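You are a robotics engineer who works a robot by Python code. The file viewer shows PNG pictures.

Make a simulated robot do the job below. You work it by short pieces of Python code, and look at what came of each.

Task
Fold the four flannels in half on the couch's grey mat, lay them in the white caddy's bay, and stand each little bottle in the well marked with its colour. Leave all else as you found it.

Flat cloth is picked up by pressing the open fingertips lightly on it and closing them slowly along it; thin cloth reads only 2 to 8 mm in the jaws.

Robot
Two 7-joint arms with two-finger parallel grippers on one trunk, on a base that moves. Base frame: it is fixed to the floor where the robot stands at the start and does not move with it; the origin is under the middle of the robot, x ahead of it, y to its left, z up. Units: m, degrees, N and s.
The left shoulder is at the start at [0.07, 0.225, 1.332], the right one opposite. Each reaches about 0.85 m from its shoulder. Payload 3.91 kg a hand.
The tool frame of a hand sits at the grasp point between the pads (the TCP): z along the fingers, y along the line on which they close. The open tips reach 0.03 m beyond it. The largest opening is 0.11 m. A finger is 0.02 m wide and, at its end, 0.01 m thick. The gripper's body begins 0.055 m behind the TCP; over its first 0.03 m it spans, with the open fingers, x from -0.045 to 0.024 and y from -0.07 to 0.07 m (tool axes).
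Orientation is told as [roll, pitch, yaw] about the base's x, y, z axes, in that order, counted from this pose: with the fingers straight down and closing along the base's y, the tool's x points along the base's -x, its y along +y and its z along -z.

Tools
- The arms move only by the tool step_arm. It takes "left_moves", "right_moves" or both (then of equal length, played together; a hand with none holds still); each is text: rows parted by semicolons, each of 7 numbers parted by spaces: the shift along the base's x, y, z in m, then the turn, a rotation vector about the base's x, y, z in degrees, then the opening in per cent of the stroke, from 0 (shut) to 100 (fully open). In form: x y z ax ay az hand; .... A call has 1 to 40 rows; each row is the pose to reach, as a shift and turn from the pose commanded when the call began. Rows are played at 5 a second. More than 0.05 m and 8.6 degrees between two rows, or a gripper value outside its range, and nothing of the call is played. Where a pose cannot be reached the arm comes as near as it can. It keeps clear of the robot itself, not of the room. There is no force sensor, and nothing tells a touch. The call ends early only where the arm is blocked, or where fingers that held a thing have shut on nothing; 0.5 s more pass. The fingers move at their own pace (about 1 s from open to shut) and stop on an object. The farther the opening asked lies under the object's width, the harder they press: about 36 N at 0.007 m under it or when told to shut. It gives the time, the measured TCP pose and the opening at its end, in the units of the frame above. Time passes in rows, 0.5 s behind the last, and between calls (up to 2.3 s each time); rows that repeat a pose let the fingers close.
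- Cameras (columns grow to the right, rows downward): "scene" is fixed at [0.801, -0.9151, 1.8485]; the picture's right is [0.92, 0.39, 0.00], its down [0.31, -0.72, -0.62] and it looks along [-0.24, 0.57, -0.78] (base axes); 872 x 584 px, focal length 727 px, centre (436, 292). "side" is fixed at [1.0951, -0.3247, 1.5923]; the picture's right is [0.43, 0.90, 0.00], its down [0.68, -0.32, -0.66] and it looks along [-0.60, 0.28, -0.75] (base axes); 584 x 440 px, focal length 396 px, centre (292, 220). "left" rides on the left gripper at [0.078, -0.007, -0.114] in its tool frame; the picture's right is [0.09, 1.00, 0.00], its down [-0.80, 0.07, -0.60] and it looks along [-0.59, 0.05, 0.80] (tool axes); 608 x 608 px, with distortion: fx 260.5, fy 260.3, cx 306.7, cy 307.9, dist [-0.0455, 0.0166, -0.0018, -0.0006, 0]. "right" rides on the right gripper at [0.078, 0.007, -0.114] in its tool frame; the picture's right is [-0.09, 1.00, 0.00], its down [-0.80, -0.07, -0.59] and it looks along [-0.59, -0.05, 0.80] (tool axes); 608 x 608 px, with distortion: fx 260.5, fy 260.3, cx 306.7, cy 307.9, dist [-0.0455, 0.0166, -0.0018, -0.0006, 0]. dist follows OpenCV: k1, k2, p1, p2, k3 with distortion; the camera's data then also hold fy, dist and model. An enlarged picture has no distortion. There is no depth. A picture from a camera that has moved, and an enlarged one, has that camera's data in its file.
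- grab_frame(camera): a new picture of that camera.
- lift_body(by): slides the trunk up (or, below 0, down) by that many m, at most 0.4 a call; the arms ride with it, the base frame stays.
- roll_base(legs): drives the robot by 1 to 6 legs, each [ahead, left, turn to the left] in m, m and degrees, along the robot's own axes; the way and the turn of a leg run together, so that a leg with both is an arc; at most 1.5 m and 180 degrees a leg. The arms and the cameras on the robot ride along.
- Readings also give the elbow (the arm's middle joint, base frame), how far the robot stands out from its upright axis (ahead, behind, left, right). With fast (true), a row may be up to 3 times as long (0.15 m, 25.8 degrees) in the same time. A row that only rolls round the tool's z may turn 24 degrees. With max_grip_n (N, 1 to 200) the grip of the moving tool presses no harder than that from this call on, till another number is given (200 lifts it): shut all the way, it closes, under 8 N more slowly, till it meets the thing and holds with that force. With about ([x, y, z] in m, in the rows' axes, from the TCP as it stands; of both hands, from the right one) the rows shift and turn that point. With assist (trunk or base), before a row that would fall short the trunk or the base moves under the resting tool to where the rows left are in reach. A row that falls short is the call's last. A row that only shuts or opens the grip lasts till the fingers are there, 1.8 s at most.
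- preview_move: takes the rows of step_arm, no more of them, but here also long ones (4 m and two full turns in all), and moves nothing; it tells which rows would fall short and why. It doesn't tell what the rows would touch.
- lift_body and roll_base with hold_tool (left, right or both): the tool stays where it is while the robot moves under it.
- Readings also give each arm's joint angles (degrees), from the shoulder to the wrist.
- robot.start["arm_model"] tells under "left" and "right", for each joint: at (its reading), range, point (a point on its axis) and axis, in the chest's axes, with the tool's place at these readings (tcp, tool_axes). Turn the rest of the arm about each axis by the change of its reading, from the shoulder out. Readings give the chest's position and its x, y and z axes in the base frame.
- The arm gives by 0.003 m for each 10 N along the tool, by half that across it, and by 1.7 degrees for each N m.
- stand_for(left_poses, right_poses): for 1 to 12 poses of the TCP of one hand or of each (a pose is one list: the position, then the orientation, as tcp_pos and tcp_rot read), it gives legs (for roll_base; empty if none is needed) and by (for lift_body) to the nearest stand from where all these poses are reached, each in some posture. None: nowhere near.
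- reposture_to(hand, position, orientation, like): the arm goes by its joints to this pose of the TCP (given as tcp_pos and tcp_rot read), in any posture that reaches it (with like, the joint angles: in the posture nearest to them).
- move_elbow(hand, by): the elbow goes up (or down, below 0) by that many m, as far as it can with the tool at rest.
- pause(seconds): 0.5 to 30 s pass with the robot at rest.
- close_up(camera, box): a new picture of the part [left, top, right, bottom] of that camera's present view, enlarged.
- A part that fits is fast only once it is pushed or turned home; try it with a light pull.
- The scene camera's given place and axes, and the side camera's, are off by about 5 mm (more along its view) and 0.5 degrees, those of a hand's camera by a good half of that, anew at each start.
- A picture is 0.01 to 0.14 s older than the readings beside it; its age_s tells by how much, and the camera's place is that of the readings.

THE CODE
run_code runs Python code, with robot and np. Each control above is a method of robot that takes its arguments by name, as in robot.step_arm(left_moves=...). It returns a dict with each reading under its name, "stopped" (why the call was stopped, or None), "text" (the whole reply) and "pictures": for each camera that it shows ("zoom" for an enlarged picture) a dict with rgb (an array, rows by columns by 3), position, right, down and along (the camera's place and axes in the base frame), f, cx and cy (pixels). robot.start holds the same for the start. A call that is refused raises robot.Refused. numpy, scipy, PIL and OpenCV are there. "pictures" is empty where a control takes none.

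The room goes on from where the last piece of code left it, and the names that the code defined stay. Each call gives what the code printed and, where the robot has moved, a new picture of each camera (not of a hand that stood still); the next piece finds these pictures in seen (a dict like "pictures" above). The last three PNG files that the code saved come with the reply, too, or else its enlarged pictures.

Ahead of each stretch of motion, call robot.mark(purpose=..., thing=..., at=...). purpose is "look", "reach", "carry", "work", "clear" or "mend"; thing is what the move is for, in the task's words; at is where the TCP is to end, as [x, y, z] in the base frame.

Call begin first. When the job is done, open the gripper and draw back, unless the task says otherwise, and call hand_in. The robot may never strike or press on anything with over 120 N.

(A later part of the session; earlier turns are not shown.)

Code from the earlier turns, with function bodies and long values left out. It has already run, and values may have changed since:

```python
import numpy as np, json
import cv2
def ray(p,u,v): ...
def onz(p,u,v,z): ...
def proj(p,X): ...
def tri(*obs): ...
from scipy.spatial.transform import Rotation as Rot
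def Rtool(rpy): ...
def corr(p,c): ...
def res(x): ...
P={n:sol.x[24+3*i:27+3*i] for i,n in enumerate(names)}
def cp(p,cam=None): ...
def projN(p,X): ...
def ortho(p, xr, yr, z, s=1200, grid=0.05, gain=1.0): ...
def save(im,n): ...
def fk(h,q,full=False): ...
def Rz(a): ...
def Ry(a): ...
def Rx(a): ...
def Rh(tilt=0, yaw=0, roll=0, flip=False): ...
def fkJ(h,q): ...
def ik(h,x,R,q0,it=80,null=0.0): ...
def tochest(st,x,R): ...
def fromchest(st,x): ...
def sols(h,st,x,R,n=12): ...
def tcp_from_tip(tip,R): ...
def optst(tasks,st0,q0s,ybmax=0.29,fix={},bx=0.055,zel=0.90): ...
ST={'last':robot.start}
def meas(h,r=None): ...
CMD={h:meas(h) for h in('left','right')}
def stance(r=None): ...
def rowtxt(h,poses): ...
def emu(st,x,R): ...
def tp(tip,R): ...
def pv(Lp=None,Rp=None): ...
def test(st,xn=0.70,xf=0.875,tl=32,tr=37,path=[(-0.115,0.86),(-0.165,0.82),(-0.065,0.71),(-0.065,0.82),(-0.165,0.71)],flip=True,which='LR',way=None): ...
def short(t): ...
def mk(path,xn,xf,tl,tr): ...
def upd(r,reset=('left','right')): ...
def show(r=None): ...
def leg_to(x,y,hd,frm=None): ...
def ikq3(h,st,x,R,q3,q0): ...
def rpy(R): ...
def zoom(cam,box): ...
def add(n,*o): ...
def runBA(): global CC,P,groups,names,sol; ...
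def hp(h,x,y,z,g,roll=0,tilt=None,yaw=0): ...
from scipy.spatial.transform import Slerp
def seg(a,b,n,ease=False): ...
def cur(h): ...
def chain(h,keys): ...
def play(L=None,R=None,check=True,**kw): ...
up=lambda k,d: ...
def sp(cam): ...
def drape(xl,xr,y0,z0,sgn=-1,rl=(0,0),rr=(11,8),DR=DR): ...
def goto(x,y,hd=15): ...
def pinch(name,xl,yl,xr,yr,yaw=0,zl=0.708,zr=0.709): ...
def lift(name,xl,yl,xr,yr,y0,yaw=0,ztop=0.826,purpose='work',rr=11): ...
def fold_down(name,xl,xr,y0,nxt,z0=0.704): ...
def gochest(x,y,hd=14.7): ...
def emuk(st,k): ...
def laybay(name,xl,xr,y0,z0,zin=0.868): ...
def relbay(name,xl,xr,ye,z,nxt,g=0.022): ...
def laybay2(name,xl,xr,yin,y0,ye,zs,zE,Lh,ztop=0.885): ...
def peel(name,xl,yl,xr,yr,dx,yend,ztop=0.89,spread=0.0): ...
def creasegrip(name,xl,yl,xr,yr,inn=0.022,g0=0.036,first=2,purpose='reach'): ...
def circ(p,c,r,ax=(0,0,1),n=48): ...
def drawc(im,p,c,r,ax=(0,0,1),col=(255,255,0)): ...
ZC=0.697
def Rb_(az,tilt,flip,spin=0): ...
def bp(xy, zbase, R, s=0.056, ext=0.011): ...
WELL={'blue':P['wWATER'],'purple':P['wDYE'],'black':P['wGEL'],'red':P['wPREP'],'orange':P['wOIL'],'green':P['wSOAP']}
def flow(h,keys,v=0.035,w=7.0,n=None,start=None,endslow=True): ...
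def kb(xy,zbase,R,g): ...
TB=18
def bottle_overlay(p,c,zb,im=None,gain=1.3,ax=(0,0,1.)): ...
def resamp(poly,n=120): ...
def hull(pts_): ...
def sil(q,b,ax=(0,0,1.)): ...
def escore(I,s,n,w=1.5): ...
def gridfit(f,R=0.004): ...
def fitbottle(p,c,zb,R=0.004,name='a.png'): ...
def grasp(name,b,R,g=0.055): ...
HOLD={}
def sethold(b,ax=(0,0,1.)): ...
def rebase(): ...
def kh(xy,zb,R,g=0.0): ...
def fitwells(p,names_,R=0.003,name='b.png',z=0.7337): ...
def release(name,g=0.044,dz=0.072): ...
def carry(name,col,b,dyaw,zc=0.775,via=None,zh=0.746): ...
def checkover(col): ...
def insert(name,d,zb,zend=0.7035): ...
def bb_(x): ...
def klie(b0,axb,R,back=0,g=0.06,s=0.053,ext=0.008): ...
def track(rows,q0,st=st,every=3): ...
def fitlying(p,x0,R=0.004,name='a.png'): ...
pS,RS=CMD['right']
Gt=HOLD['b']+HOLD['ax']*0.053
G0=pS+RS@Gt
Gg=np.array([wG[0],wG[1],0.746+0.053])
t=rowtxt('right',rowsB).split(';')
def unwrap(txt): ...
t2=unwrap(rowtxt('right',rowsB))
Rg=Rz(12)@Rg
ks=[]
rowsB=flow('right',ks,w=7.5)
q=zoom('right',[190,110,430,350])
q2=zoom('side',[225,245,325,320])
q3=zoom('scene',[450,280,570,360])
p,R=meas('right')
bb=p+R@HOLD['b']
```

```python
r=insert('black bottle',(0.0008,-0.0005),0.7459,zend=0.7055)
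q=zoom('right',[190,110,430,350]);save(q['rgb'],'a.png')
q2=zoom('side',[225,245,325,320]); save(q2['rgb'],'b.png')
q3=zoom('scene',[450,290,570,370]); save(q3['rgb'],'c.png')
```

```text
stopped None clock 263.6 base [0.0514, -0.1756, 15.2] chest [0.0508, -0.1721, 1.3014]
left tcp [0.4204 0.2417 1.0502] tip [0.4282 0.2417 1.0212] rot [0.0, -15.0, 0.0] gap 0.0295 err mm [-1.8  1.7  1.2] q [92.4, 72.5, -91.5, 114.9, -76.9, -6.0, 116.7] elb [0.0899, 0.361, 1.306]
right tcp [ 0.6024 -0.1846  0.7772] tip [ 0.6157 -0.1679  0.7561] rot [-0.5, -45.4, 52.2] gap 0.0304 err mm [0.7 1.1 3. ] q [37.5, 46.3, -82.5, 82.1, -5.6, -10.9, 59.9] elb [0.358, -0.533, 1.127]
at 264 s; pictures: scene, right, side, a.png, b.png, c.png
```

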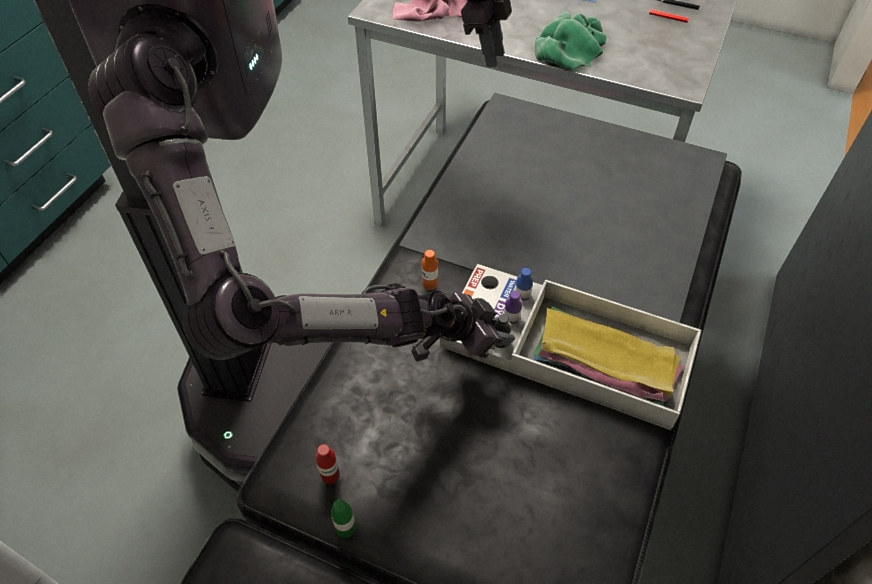

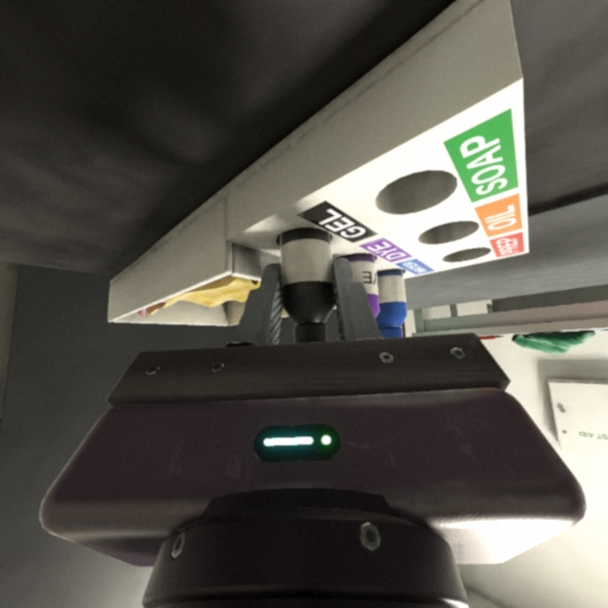

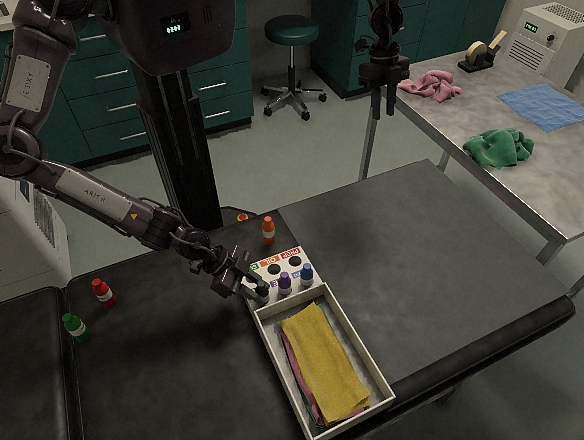

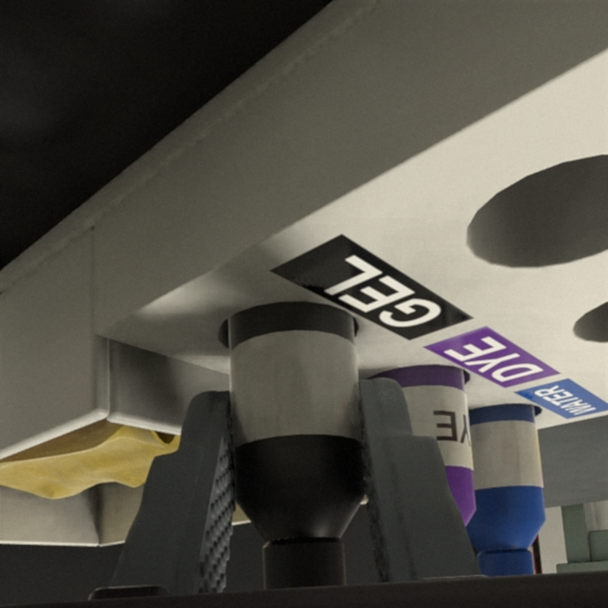

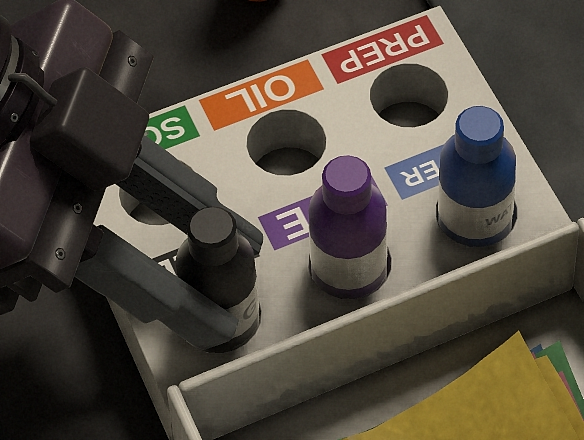

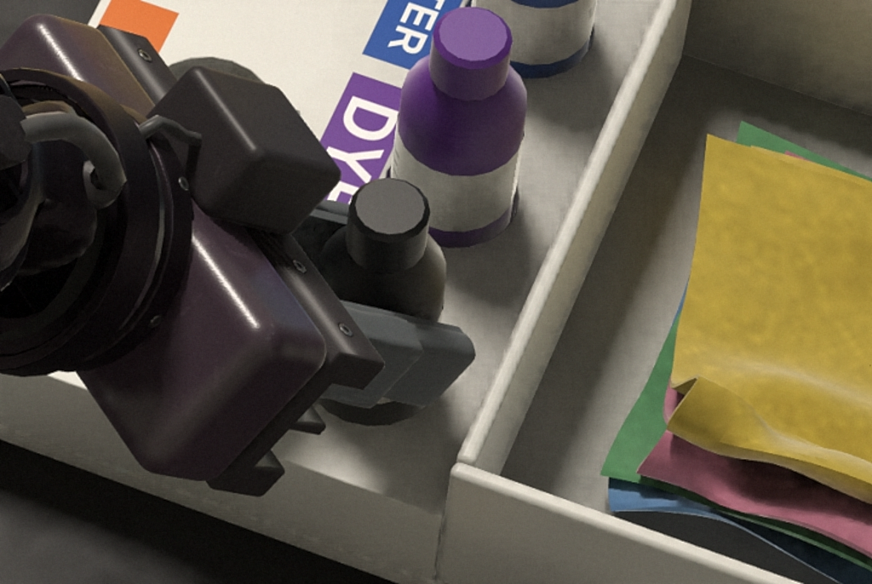

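```python
p0,R0=CMD['right'];p1=p0+[0,0,0.002]
back=p1-R0[:,2]*0.045+[0,0,0.025]
rowsC=[(p1,R0,0.041)]+flow('right',[(back,R0,0.044)],v=0.035,start=(p1,R0,0.041))
Rr=Rb_(-15,TB,1)
hov=kb(P['red'],ZC+0.10,Rr,0.055)
S=Slerp([0,1],Rot.from_matrix([R0,Rr]));print(np.degrees(Rot.from_matrix(Rr@R0.T).as_rotvec()))
mid=(0.65*back+0.35*hov[0]+[0,0,0.03],S(0.35).as_matrix(),0.05)
rowsD=flow('right',[mid,hov],v=0.04,w=7.5,start=(back,R0,0.044))
track(rowsC+rowsD+[kb(P['red'],ZC,Rr,0.055)],ST['last']['right_joint angles'])
print(len(rowsD),pv(None,rowsC+rowsD+[kb(P['red'],ZC,Rr,0.055)]))
for p,R,g in rowsD[::2]: print(np.round(p+0.03*R[:,2],3),np.round(p+R@[0.078,0.007,-0.114],3))
```

```text
[-69.8295 -23.0343  99.561 ]
0 [ 37.  47. -83.  82.  -6. -10.  60.] 0.0001 [[0.36, -0.53, 1.13], [0.52, -0.29, 0.91]]
3 [ 38.  56. -81.  94.  -8. -13.  62.] 0.0 [[0.35, -0.57, 1.16], [0.5, -0.31, 0.96]]
6 [ 40.  62. -82. 101. -13. -13.  58.] 0.0 [[0.34, -0.59, 1.19], [0.5, -0.33, 0.98]]
9 [ 45.  70. -83. 107. -22. -10.  47.] 0.0 [[0.33, -0.61, 1.22], [0.49, -0.37, 1.02]]
12 [ 49.  78. -85. 111. -31.  -9.  31.] 0.0 [[0.31, -0.63, 1.25], [0.48, -0.4, 1.04]]
15 [ 50.  84. -86. 115. -38. -12.  12.] 0.0 [[0.29, -0.64, 1.27], [0.46, -0.43, 1.05]]
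18 [ 50.  90. -88. 118. -40. -17.  -8.] 0.0 [[0.27, -0.65, 1.29], [0.44, -0.45, 1.06]]
21 [ 47.  96. -90. 122. -37. -23. -29.] 0.0 [[0.25, -0.66, 1.31], [0.41, -0.48, 1.06]]
24 [ 44. 100. -93. 124. -29. -28. -47.] 0.0 [[0.23, -0.66, 1.33], [0.38, -0.5, 1.05]]
26 [  37.   85. -102.  107.  -12.  -30.  -56.] 0.0 [[0.28, -0.65, 1.27], [0.37, -0.5, 0.95]]
21 every row is in reach
[ 0.59  -0.203  0.816] [ 0.493 -0.326  0.866]
[ 0.577 -0.226  0.828] [ 0.495 -0.356  0.886]
[ 0.562 -0.256  0.841] [ 0.498 -0.39   0.911]
[ 0.544 -0.289  0.849] [ 0.502 -0.423  0.934]
[ 0.525 -0.326  0.849] [ 0.505 -0.453  0.951]
[ 0.507 -0.365  0.848] [ 0.505 -0.478  0.966]
[ 0.489 -0.403  0.847] [ 0.503 -0.498  0.98 ]
[ 0.473 -0.439  0.846] [ 0.496 -0.512  0.991]
[ 0.459 -0.472  0.845] [ 0.487 -0.522  0.998]
[ 0.447 -0.5    0.844] [ 0.475 -0.53   1.002]
[ 0.438 -0.52   0.843] [ 0.465 -0.535  1.004]
at 264 s; pictures: scene, side
```

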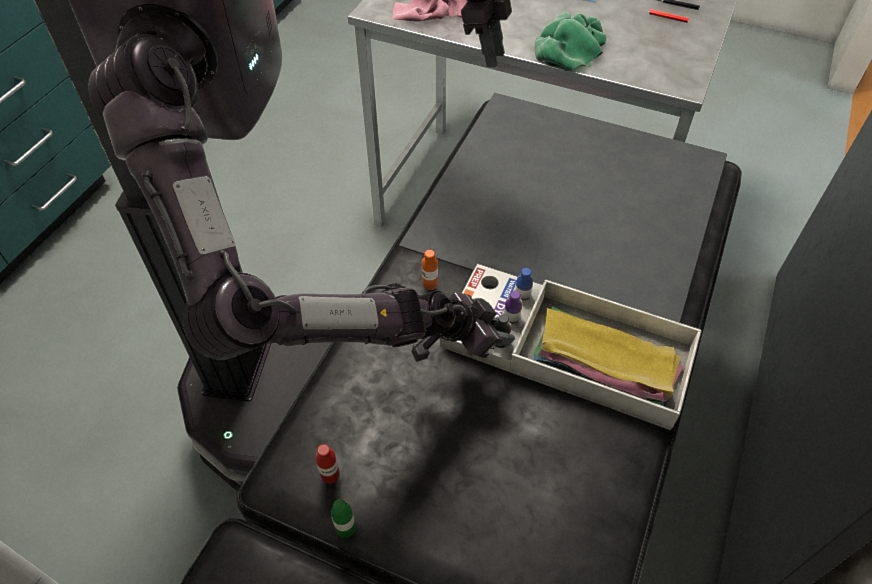

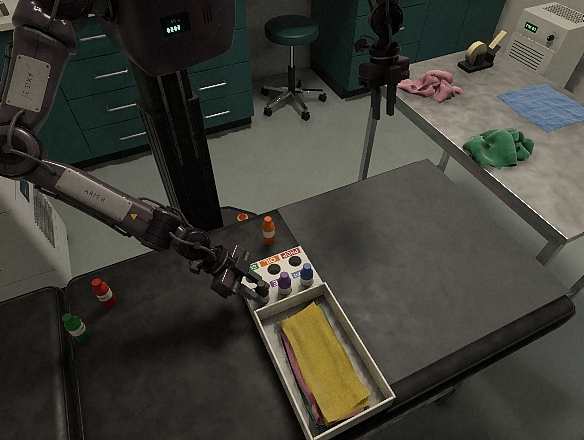

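```python
robot.mark(purpose='clear',thing='black bottle',at=back.tolist())
r=play(None,rowsC)
robot.mark(purpose='reach',thing='red bottle',at=hov[0].tolist())
r=play(None,rowsD)
q=zoom('right',[230,170,390,330]); bR,im=fitbottle(q,P['red'],ZC,R=0.006)
q2=zoom('side',[225,245,325,320]); save(q2['rgb'],'b.png')
```

```text
stopped None clock 265.2 base [0.0514, -0.1755, 15.2] chest [0.0519, -0.172, 1.3012]
left tcp [0.4213 0.2418 1.0497] tip [0.4291 0.2418 1.0207] rot [0.0, -15.0, 0.0] gap 0.0295 err mm [-0.9  1.8  0.7] q [92.4, 72.5, -91.5, 114.9, -76.9, -5.9, 116.7] elb [0.0899, 0.361, 1.306]
right tcp [ 0.5828 -0.2103  0.833 ] tip [ 0.5959 -0.1936  0.8118] rot [-0.1, -45.0, 51.9] gap 0.0432 err mm [0.9 0.5 0.1] q [39.0, 57.7, -81.6, 97.5, -8.8, -14.7, 63.3] elb [0.346, -0.578, 1.166]
stopped None clock 270.4 base [0.0514, -0.1755, 15.2] chest [0.0509, -0.1731, 1.3007]
left tcp [0.4213 0.241  1.05  ] tip [0.4291 0.241  1.021 ] rot [0.0, -15.0, -0.1] gap 0.0295 err mm [-0.9  1.   1. ] q [92.5, 72.3, -91.5, 114.7, -77.0, -5.9, 116.7] elb [0.091, 0.361, 1.305]
right tcp [ 0.4298 -0.5173  0.8709] tip [ 0.4388 -0.5197  0.8424] rot [-0.2, 18.1, 164.7] gap 0.0533 err mm [ 0.7  0.8 -0.2] q [44.4, 101.5, -95.1, 124.7, -27.0, -30.4, -51.4] elb [0.222, -0.668, 1.328]
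bottle [ 0.4353 -0.5176  0.697 ] shift mm [0.5 2. ] score 29.2
at 270 s; pictures: scene, right, side, a.png, b.png
```

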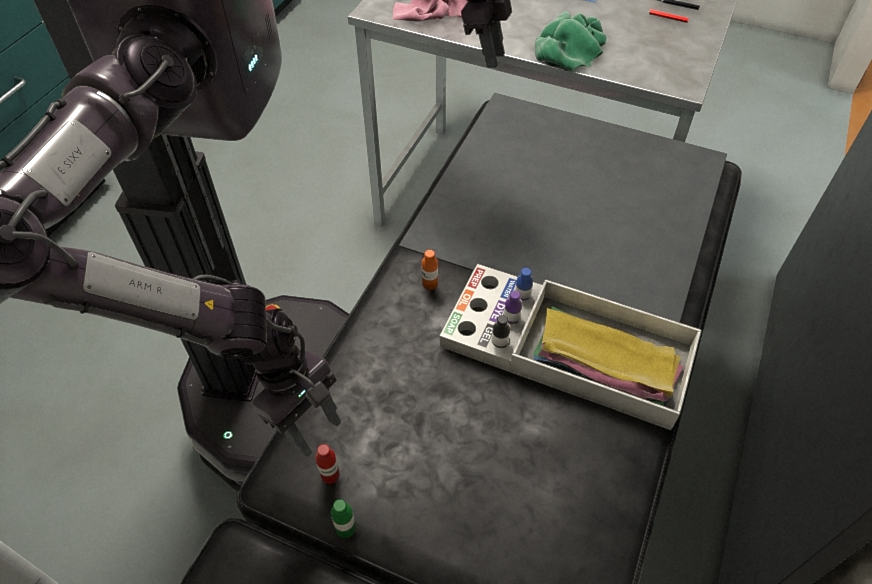

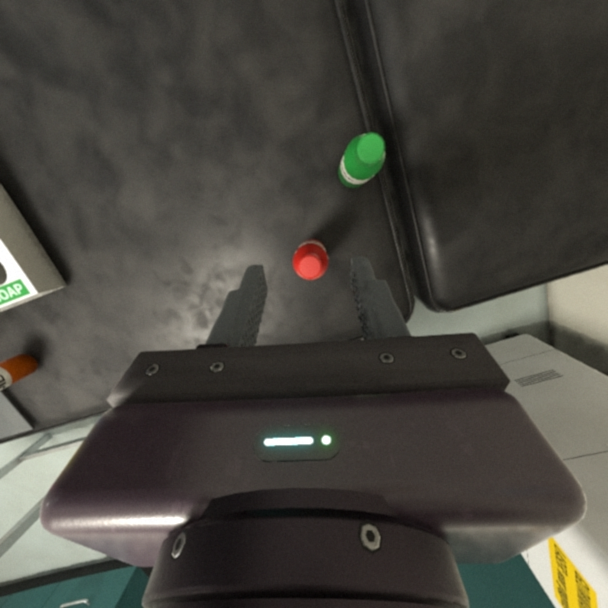

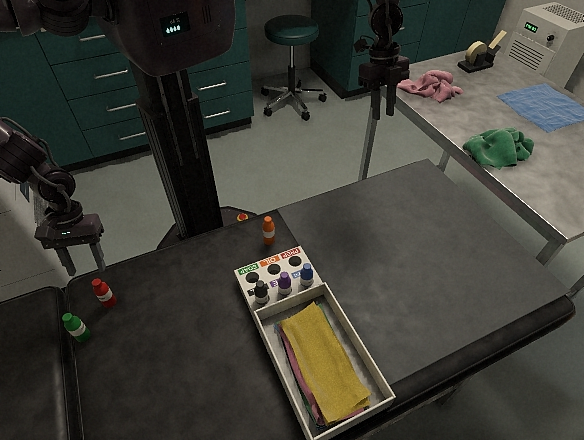

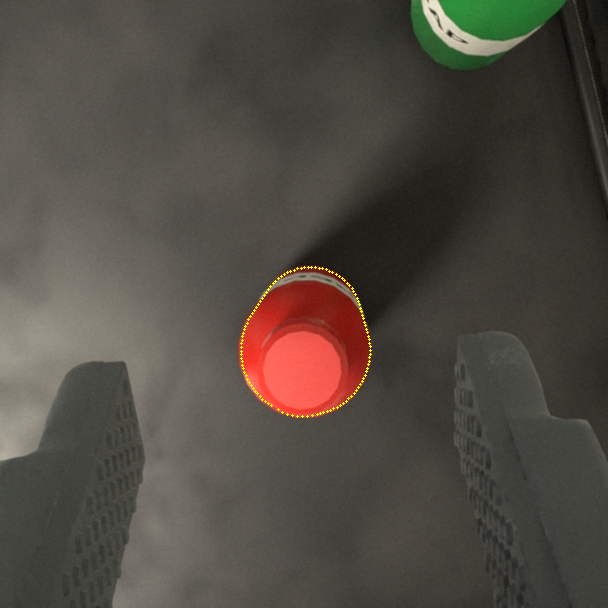

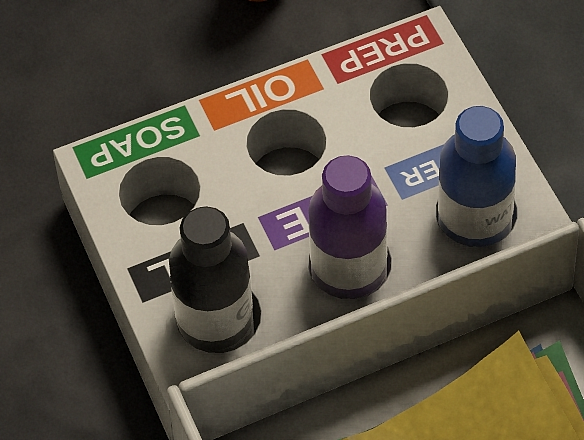

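```python
qg=zoom('right',[300,100,420,220]); bG0,im=fitbottle(qg,P['green'],ZC,R=0.006,name='b.png')
rebase()
r=grasp('red bottle',bR,Rr)
q=zoom('right',[210,170,410,370]); bR2,im=fitbottle(q,bR,ZC)
```

```text
bottle [ 0.5017 -0.5878  0.697 ] shift mm [1. 2.] score 23.6
stopped None clock 273.9 base [0.0514, -0.1756, 15.2] chest [0.0509, -0.1732, 1.3007]
left tcp [0.4212 0.241  1.0501] tip [0.429  0.241  1.0211] rot [0.0, -15.0, -0.1] gap 0.0295 err mm [-1.   1.   1.1] q [92.5, 72.4, -91.5, 114.7, -77.0, -5.9, 116.7] elb [0.091, 0.361, 1.305]
right tcp [ 0.4296 -0.516   0.7714] tip [ 0.4386 -0.5184  0.7429] rot [0.0, 18.1, 165.0] gap 0.031 err mm [0.  0.1 0.3] q [36.7, 85.3, -100.5, 108.6, -12.0, -31.6, -55.6] elb [0.273, -0.654, 1.263]
bottle [ 0.4365 -0.5171  0.697 ] shift mm [1.25 0.5 ] score 24.7
at 274 s; pictures: scene, right, side, b.png, a.png
```

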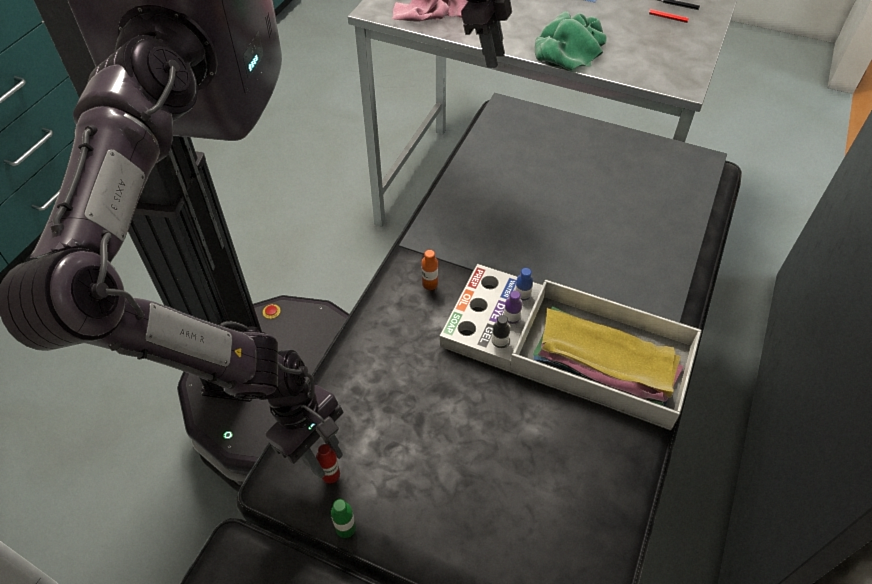

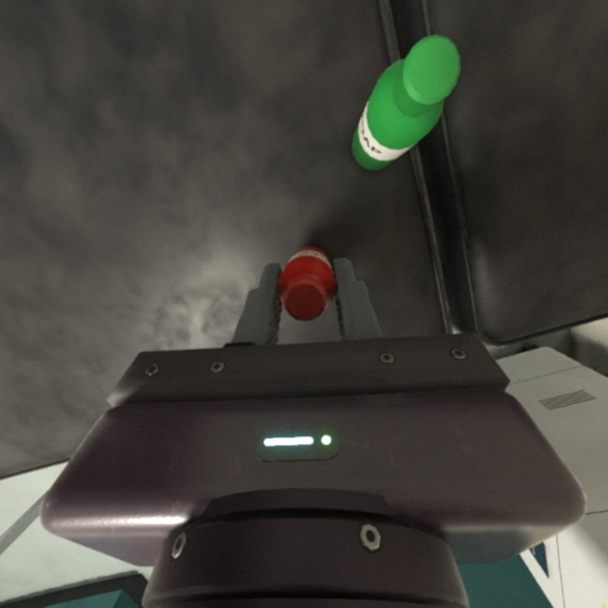

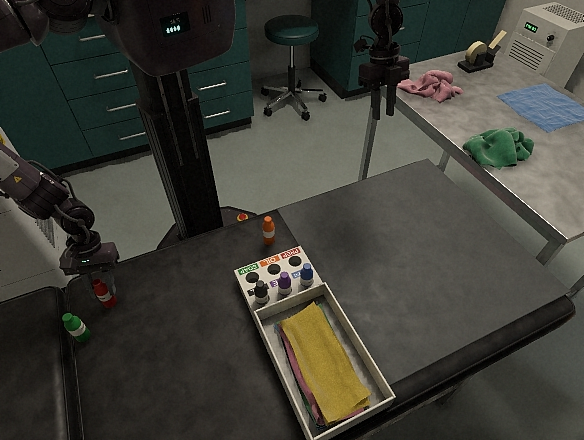

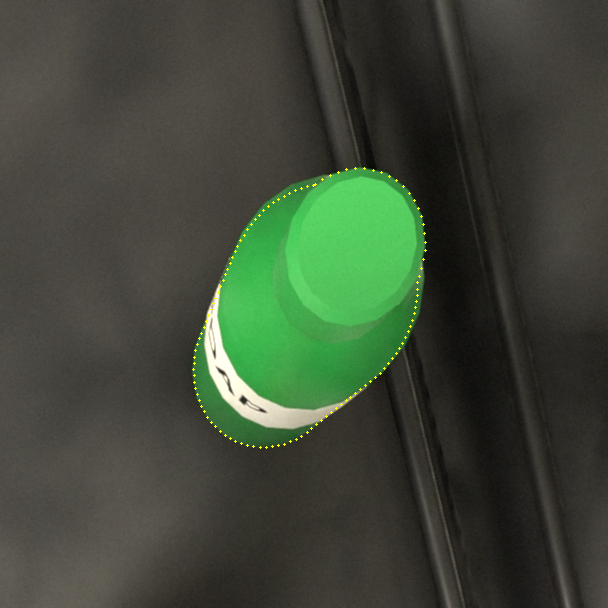

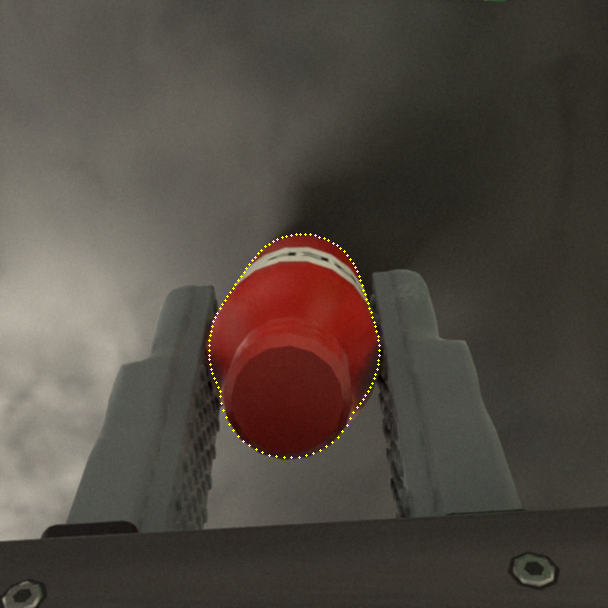

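```python
WELL0={k:np.array(v) for k,v in WELL.items()}
r=carry('red bottle','red',bR2,35)
q,bb,b2=checkover('red')
print('well',WELL['red'])
fw=fitwells(q,['red','orange'])
q2=zoom('side',[245,225,325,285]); b3,im=fitbottle(q2,bb,bb[2],name='c.png'); fw2=fitwells(q2,['red','orange','green'],name=None)
```

```text
in hand [-0.0165 -0.0007  0.0729] [ 0.3107  0.     -0.9505]
stopped None clock 279.0 base [0.0514, -0.1755, 15.2] chest [0.0522, -0.1705, 1.3002]
left tcp [0.421  0.2424 1.0496] tip [0.4288 0.2423 1.0206] rot [-0.1, -15.0, 0.0] gap 0.0295 err mm [-1.2  2.4  0.6] q [92.6, 72.6, -91.4, 115.2, -77.1, -5.9, 116.9] elb [0.09, 0.361, 1.305]
right tcp [ 0.5373 -0.0574  0.8199] tip [ 0.5461 -0.0544  0.7914] rot [0.4, 18.1, -160.0] gap 0.0308 err mm [-0.3 -0.3 -0.5] q [58.3, 16.6, -89.1, 76.8, -59.0, -41.0, -47.3] elb [0.432, -0.372, 1.147]
base by hand [ 0.5438 -0.0548  0.7455] axis [-0.0023  0.0062  1.    ]
bottle [ 0.5435 -0.0546  0.7455] shift mm [-0.25  0.25] score 24.7
well [ 0.5439 -0.0541  0.7337]
well red [0.25 0.5 ] 18.2
well orange [0.   0.75] 21.7
bottle [ 0.5433 -0.0541  0.7455] shift mm [-0.5   0.75] score 21.8
well red [-1.25  0.75] 21.5
well orange [-0.5   0.25] 29.5
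well green [0. 0.] 29.0
at 279 s; pictures: scene, right, side, a.png, b.png, c.png
```

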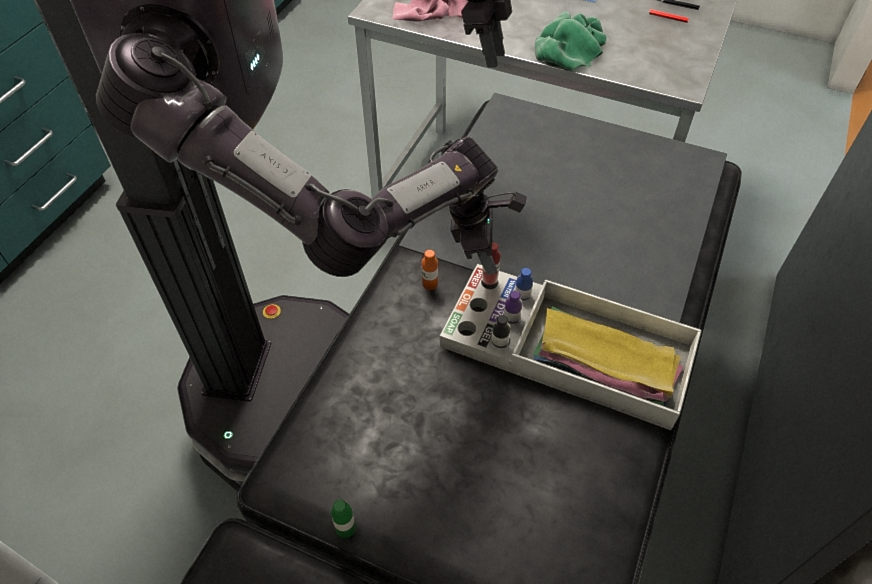

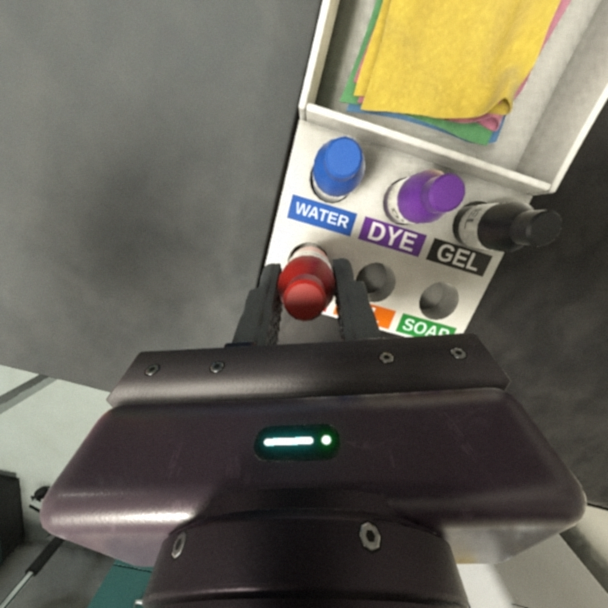

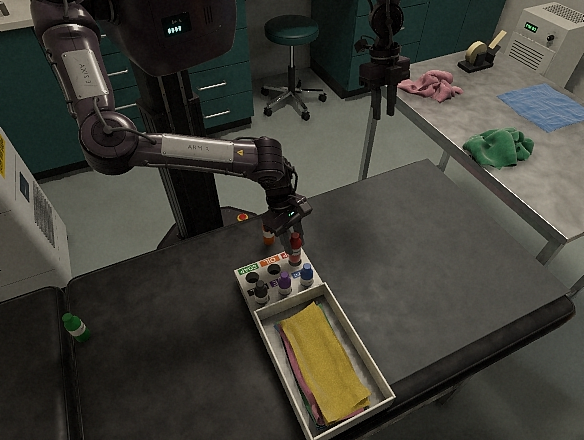

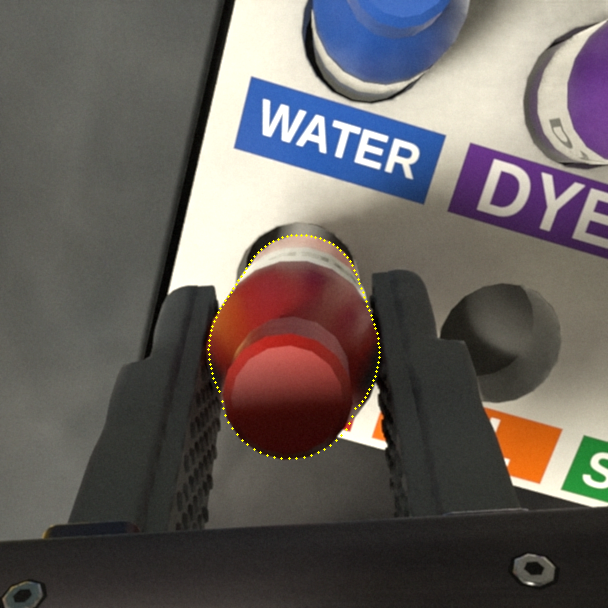

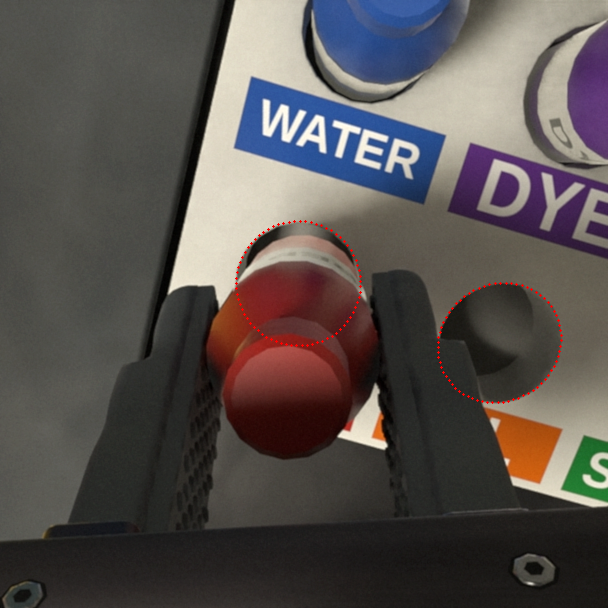

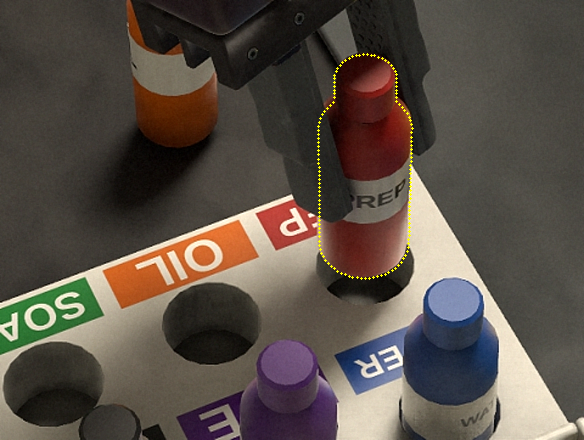

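```python
def seated():
    p,R=meas('right');e=(p-CMD['right'][0])*1000;zb=(p+R@HOLD['b'])[2];print('base z',zb,'err',e);return zb<0.7075
r=insert('red bottle',(0.0003,0.0009),0.7455,zend=0.704)
q=zoom('right',[210,170,410,370]);p,R=meas('right');bb=p+R@HOLD['b'];b2,im=fitbottle(q,bb,bb[2],name='c.png')
assert seated() and np.linalg.norm(b2-bb)<0.0016
r=release('red bottle')
p0,R0=CMD['right']
Ro=Rb_(20,TB,1)
hov=kb(P['orange'],ZC+0.10,Ro,0.055)
robot.mark(purpose='reach',thing='orange bottle',at=hov[0].tolist())
r=play(None,flow('right',[(0.7*p0+0.3*hov[0]+[0,0,0.012],Ro,0.048),hov],v=0.04))
q=zoom('right',[230,170,390,330]); bO,im=fitbottle(q,P['orange'],ZC,R=0.006)
q2=zoom('side',[225,225,325,300]); save(q2['rgb'],'b.png')
```

```text
stopped None clock 280.6 base [0.0514, -0.1755, 15.2] chest [0.0519, -0.1704, 1.3003]
left tcp [0.4209 0.2425 1.0496] tip [0.4287 0.2424 1.0206] rot [-0.1, -15.0, 0.0] gap 0.0295 err mm [-1.3  2.5  0.6] q [92.6, 72.6, -91.4, 115.2, -77.1, -5.9, 116.9] elb [0.09, 0.361, 1.305]
right tcp [ 0.5377 -0.0562  0.7792] tip [ 0.5465 -0.0532  0.7507] rot [0.4, 18.1, -160.0] gap 0.0308 err mm [-0.2  0.   0.3] q [56.0, 14.4, -92.6, 70.4, -51.0, -39.4, -52.5] elb [0.424, -0.363, 1.134]
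bottle [ 0.5437 -0.0534  0.7048] shift mm [-0.5   0.25] score 23.3
base z 0.704796897777528 err [-0.163   0.0463  0.3   ]
stopped None clock 282.5 base [0.0514, -0.1755, 15.2] chest [0.0521, -0.1704, 1.3002]
left tcp [0.421  0.2425 1.0495] tip [0.4288 0.2424 1.0205] rot [-0.1, -15.0, 0.0] gap 0.0295 err mm [-1.2  2.5  0.5] q [92.6, 72.6, -91.4, 115.1, -77.1, -5.9, 116.9] elb [0.09, 0.361, 1.305]
right tcp [ 0.5379 -0.0567  0.8515] tip [ 0.5467 -0.0537  0.823 ] rot [0.4, 18.1, -160.1] gap 0.0437 err mm [ 0.  -0.5  0.6] q [60.0, 17.5, -86.1, 80.5, -65.5, -41.5, -43.2] elb [0.437, -0.376, 1.156]
stopped None clock 284.0 base [0.0514, -0.1755, 15.2] chest [0.0516, -0.1704, 1.3009]
left tcp [0.4209 0.2426 1.0494] tip [0.4287 0.2425 1.0204] rot [-0.1, -15.0, 0.0] gap 0.0295 err mm [-1.3  2.6  0.4] q [92.5, 72.5, -91.5, 115.0, -77.0, -6.0, 116.9] elb [0.09, 0.361, 1.305]
right tcp [ 0.4203 -0.0812  0.8708] tip [ 0.4291 -0.0782  0.8423] rot [0.4, 18.1, -160.0] gap 0.0547 err mm [-0.5 -0.8 -0.3] q [61.7, 19.0, -94.8, 103.1, -77.0, -47.1, -14.9] elb [0.44, -0.383, 1.162]
bottle [ 0.4253 -0.0779  0.697 ] shift mm [-1.   0.5] score 28.5
at 284 s; pictures: scene, right, side, c.png, a.png, b.png
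```

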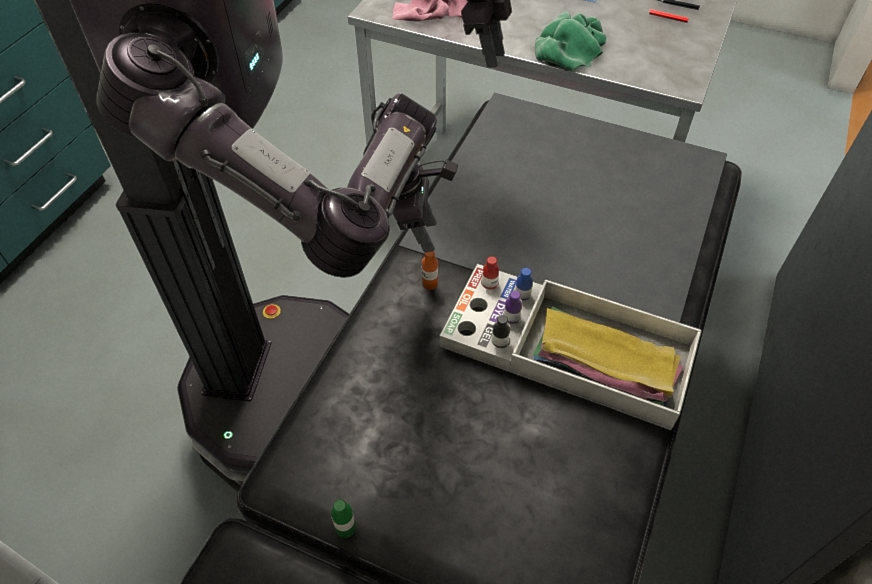

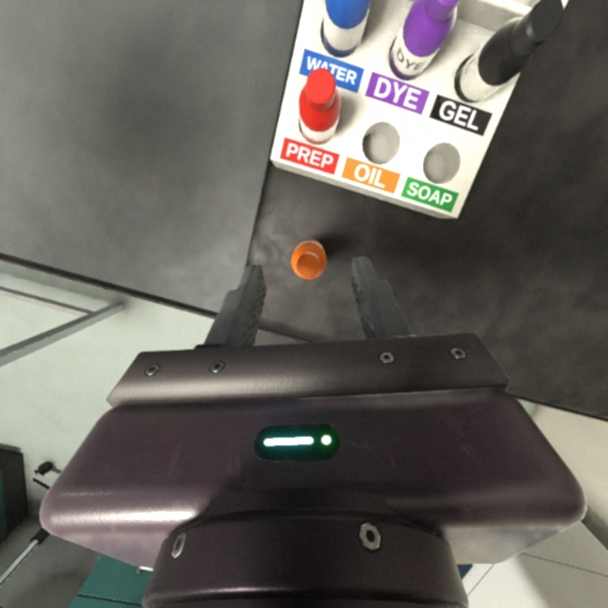

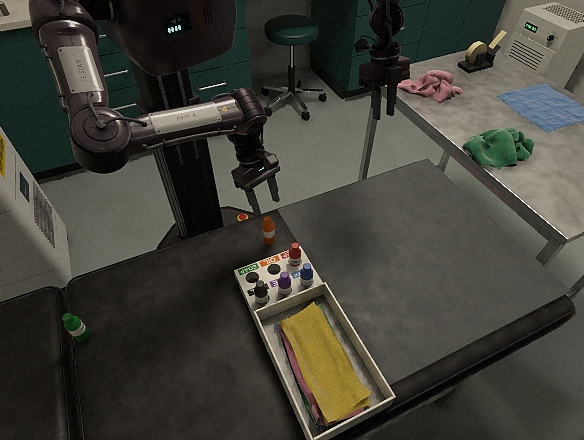

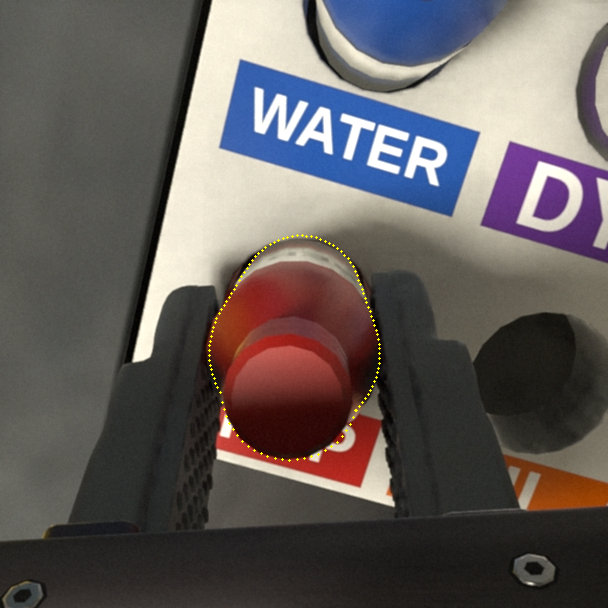

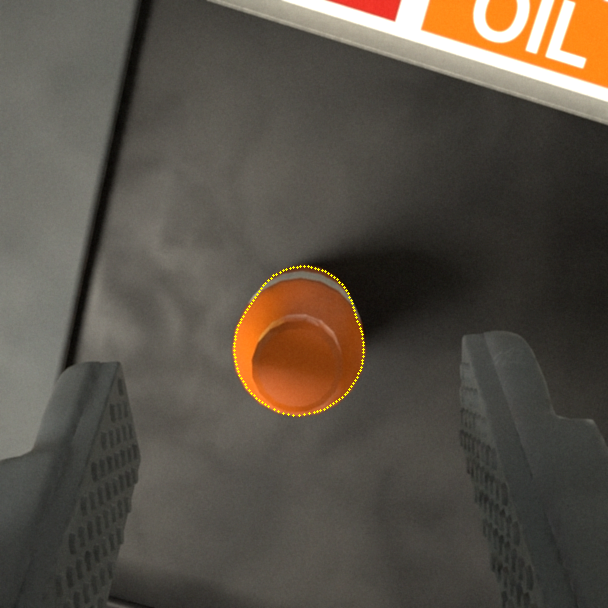

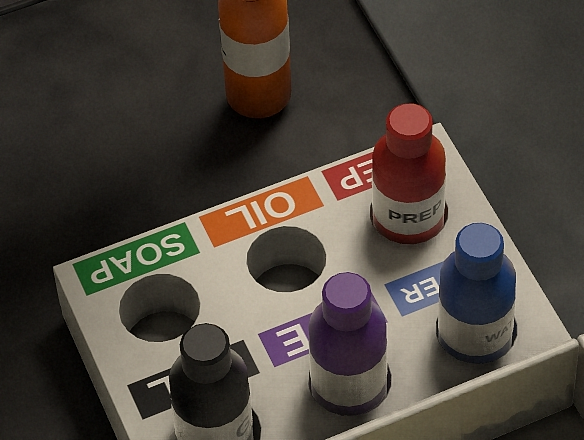

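```python
rebase()
r=grasp('orange bottle',bO,Ro)
q=zoom('right',[210,170,410,370]); bO2,im=fitbottle(q,bO,ZC)
assert 0.029<r['right_finger_gap']<0.033 and np.linalg.norm(bO2-bO)<0.003
WELL['orange']=WELL0['orange']+[0,0.0006,0]
r=carry('orange bottle','orange',bO2,0)
q,bb,b2=checkover('orange')
print('well',WELL['orange'])
fw=fitwells(q,['orange','green'])
q2=zoom('side',[235,230,315,290]); b3,im=fitbottle(q2,bb,bb[2],name='c.png'); fw2=fitwells(q2,['orange','green'],name=None)
```

```text
stopped None clock 288.4 base [0.0514, -0.1755, 15.2] chest [0.0516, -0.1706, 1.301]
left tcp [0.4209 0.2424 1.0496] tip [0.4287 0.2423 1.0206] rot [-0.1, -15.0, 0.0] gap 0.0295 err mm [-1.3  2.4  0.6] q [92.5, 72.5, -91.5, 115.0, -77.0, -5.9, 116.9] elb [0.09, 0.361, 1.305]
right tcp [ 0.4201 -0.0796  0.7715] tip [ 0.4287 -0.0764  0.743 ] rot [0.0, 17.9, -159.7] gap 0.0308 err mm [0.3 0.3 0.4] q [55.8, 17.7, -104.6, 89.9, -51.6, -48.0, -34.4] elb [0.423, -0.381, 1.1329]
bottle [ 0.4255 -0.0772  0.697 ] shift mm [0.25 0.75] score 22.3
in hand [-0.0172 -0.0004  0.0727] [ 0.3074  0.     -0.9516]
stopped None clock 290.5 base [0.0514, -0.1755, 15.2] chest [0.0523, -0.1708, 1.301]
left tcp [0.4209 0.2425 1.0496] tip [0.4287 0.2424 1.0206] rot [-0.1, -15.0, 0.0] gap 0.0295 err mm [-1.3  2.5  0.6] q [92.5, 72.6, -91.5, 115.1, -77.0, -5.9, 116.8] elb [0.089, 0.3611, 1.305]
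right tcp [ 0.538  -0.1164  0.8198] tip [ 0.5466 -0.1132  0.7912] rot [-0.1, 17.8, -159.6] gap 0.0308 err mm [ 0.1 -0.2 -0.7] q [62.6, 27.1, -96.7, 86.9, -54.9, -36.5, -45.4] elb [0.44, -0.424, 1.172]
base by hand [ 0.5433 -0.1139  0.7453] axis [ 0.0022 -0.0009  1.    ]
bottle [ 0.5435 -0.1141  0.7453] shift mm [ 0.25 -0.25] score 22.9
well [ 0.5434 -0.1138  0.7337]
well orange [-0.75  0.5 ] 17.7
well green [-0.5  0.5] 19.7
bottle [ 0.5433 -0.1134  0.7453] shift mm [0.  0.5] score 22.9
well orange [0. 0.] 22.0
well green [-0.25  0.25] 29.3
at 290 s; pictures: scene, right, side, a.png, b.png, c.png
```

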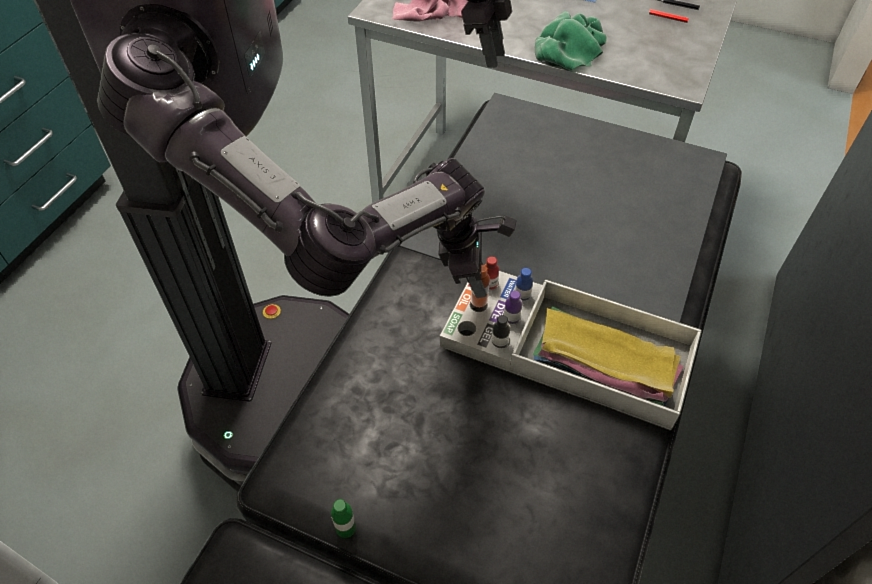

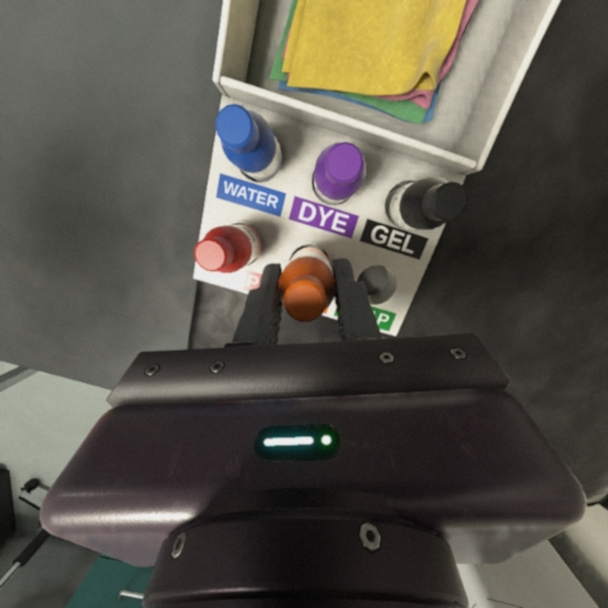

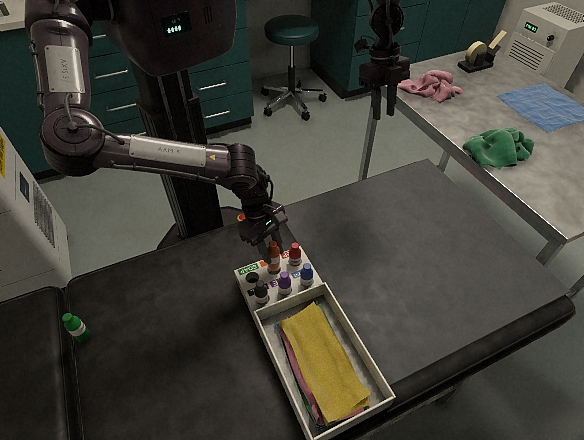

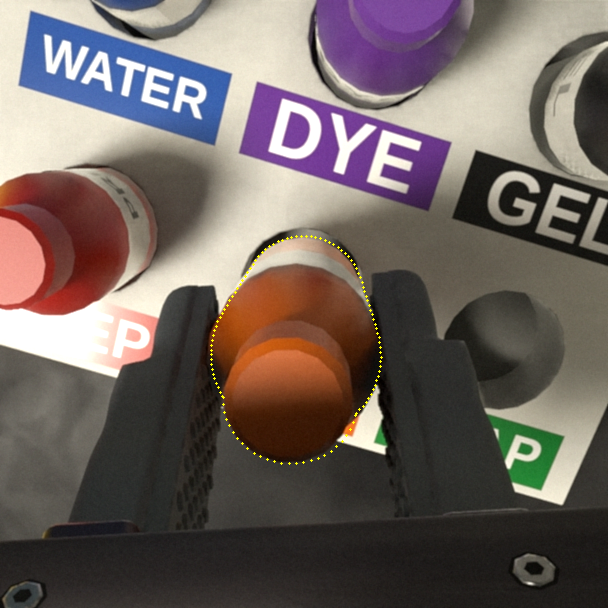

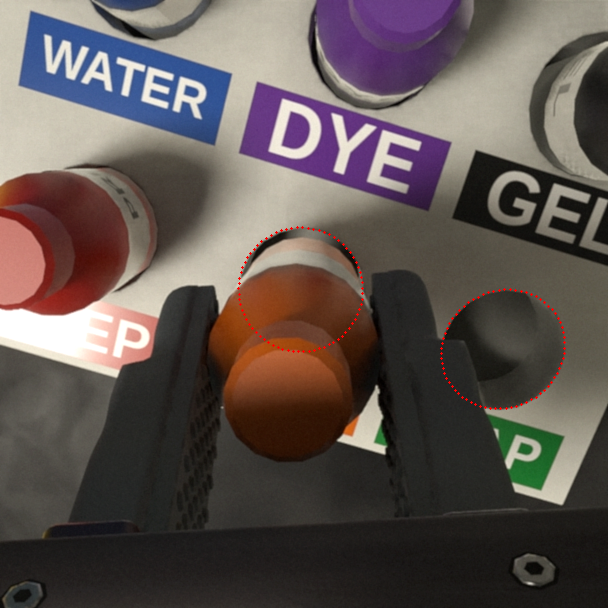

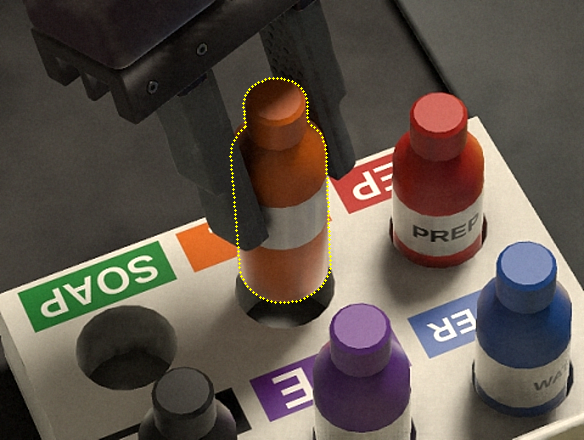

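```python
r=insert('orange bottle',(-0.0005,0.0004),0.7453,zend=0.704)
q=zoom('right',[210,170,410,370]);p,R=meas('right');bb=p+R@HOLD['b'];b2,im=fitbottle(q,bb,bb[2],name='c.png')
assert seated() and np.linalg.norm(b2-bb)<0.0016
r=release('orange bottle')
p0,R0=CMD['right']
Rgr=Rb_(-15,TB,1)
hov=kb(bG0,ZC+0.10,Rgr,0.055)
robot.mark(purpose='reach',thing='green bottle',at=hov[0].tolist())
r=play(None,flow('right',[(0.87*p0+0.13*hov[0]+[0,0,0.02],Rz(-4)@R0,0.047),hov],v=0.04))
q=zoom('right',[230,170,390,330]); bG,im=fitbottle(q,bG0,ZC,R=0.006)
q2=zoom('side',[225,225,325,300]); save(q2['rgb'],'b.png')
```

```text
stopped None clock 291.9 base [0.0514, -0.1755, 15.2] chest [0.052, -0.1707, 1.3003]
left tcp [0.4208 0.2424 1.0497] tip [0.4286 0.2423 1.0207] rot [-0.1, -15.0, 0.0] gap 0.0295 err mm [-1.4  2.4  0.7] q [92.6, 72.6, -91.4, 115.1, -77.1, -5.9, 116.9] elb [0.089, 0.3611, 1.305]
right tcp [ 0.5372 -0.1155  0.7795] tip [ 0.5458 -0.1123  0.751 ] rot [-0.1, 17.9, -159.7] gap 0.0308 err mm [-0.2  0.3  0.3] q [60.5, 24.5, -100.7, 81.0, -47.5, -35.3, -49.2] elb [0.436, -0.413, 1.159]
bottle [ 0.5426 -0.113   0.705 ] shift mm [0. 0.] score 23.2
base z 0.7050007500207891 err [-0.2083  0.2846  0.3   ]
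stopped None clock 293.8 base [0.0514, -0.1755, 15.2] chest [0.0521, -0.1707, 1.3002]
left tcp [0.421  0.2425 1.0495] tip [0.4288 0.2424 1.0205] rot [-0.1, -15.0, 0.0] gap 0.0295 err mm [-1.2  2.5  0.5] q [92.6, 72.6, -91.4, 115.1, -77.1, -5.9, 116.9] elb [0.089, 0.3611, 1.305]
right tcp [ 0.5365 -0.116   0.8505] tip [ 0.5451 -0.1128  0.8219] rot [-0.1, 17.8, -159.7] gap 0.0437 err mm [-0.9 -0.2 -0.7] q [65.4, 28.3, -95.1, 91.3, -60.5, -36.2, -40.8] elb [0.445, -0.429, 1.185]
stopped None clock 298.1 base [0.0514, -0.1755, 15.2] chest [0.0512, -0.1733, 1.3008]
left tcp [0.4215 0.2408 1.05  ] tip [0.4293 0.2408 1.021 ] rot [0.0, -15.0, -0.1] gap 0.0295 err mm [-0.7  0.8  1. ] q [92.5, 72.4, -91.5, 114.7, -77.0, -5.9, 116.7] elb [0.091, 0.361, 1.305]
right tcp [ 0.496  -0.5857  0.8705] tip [ 0.505  -0.5878  0.842 ] rot [-0.5, 17.9, 165.0] gap 0.0538 err mm [-0.1  0.6 -0.6] q [58.9, 99.7, -101.1, 108.9, -32.9, -17.4, -57.7] elb [0.223, -0.669, 1.314]
bottle [ 0.5007 -0.5871  0.697 ] shift mm [-1.    0.75] score 25.8
at 298 s; pictures: scene, right, side, c.png, a.png, b.png
```

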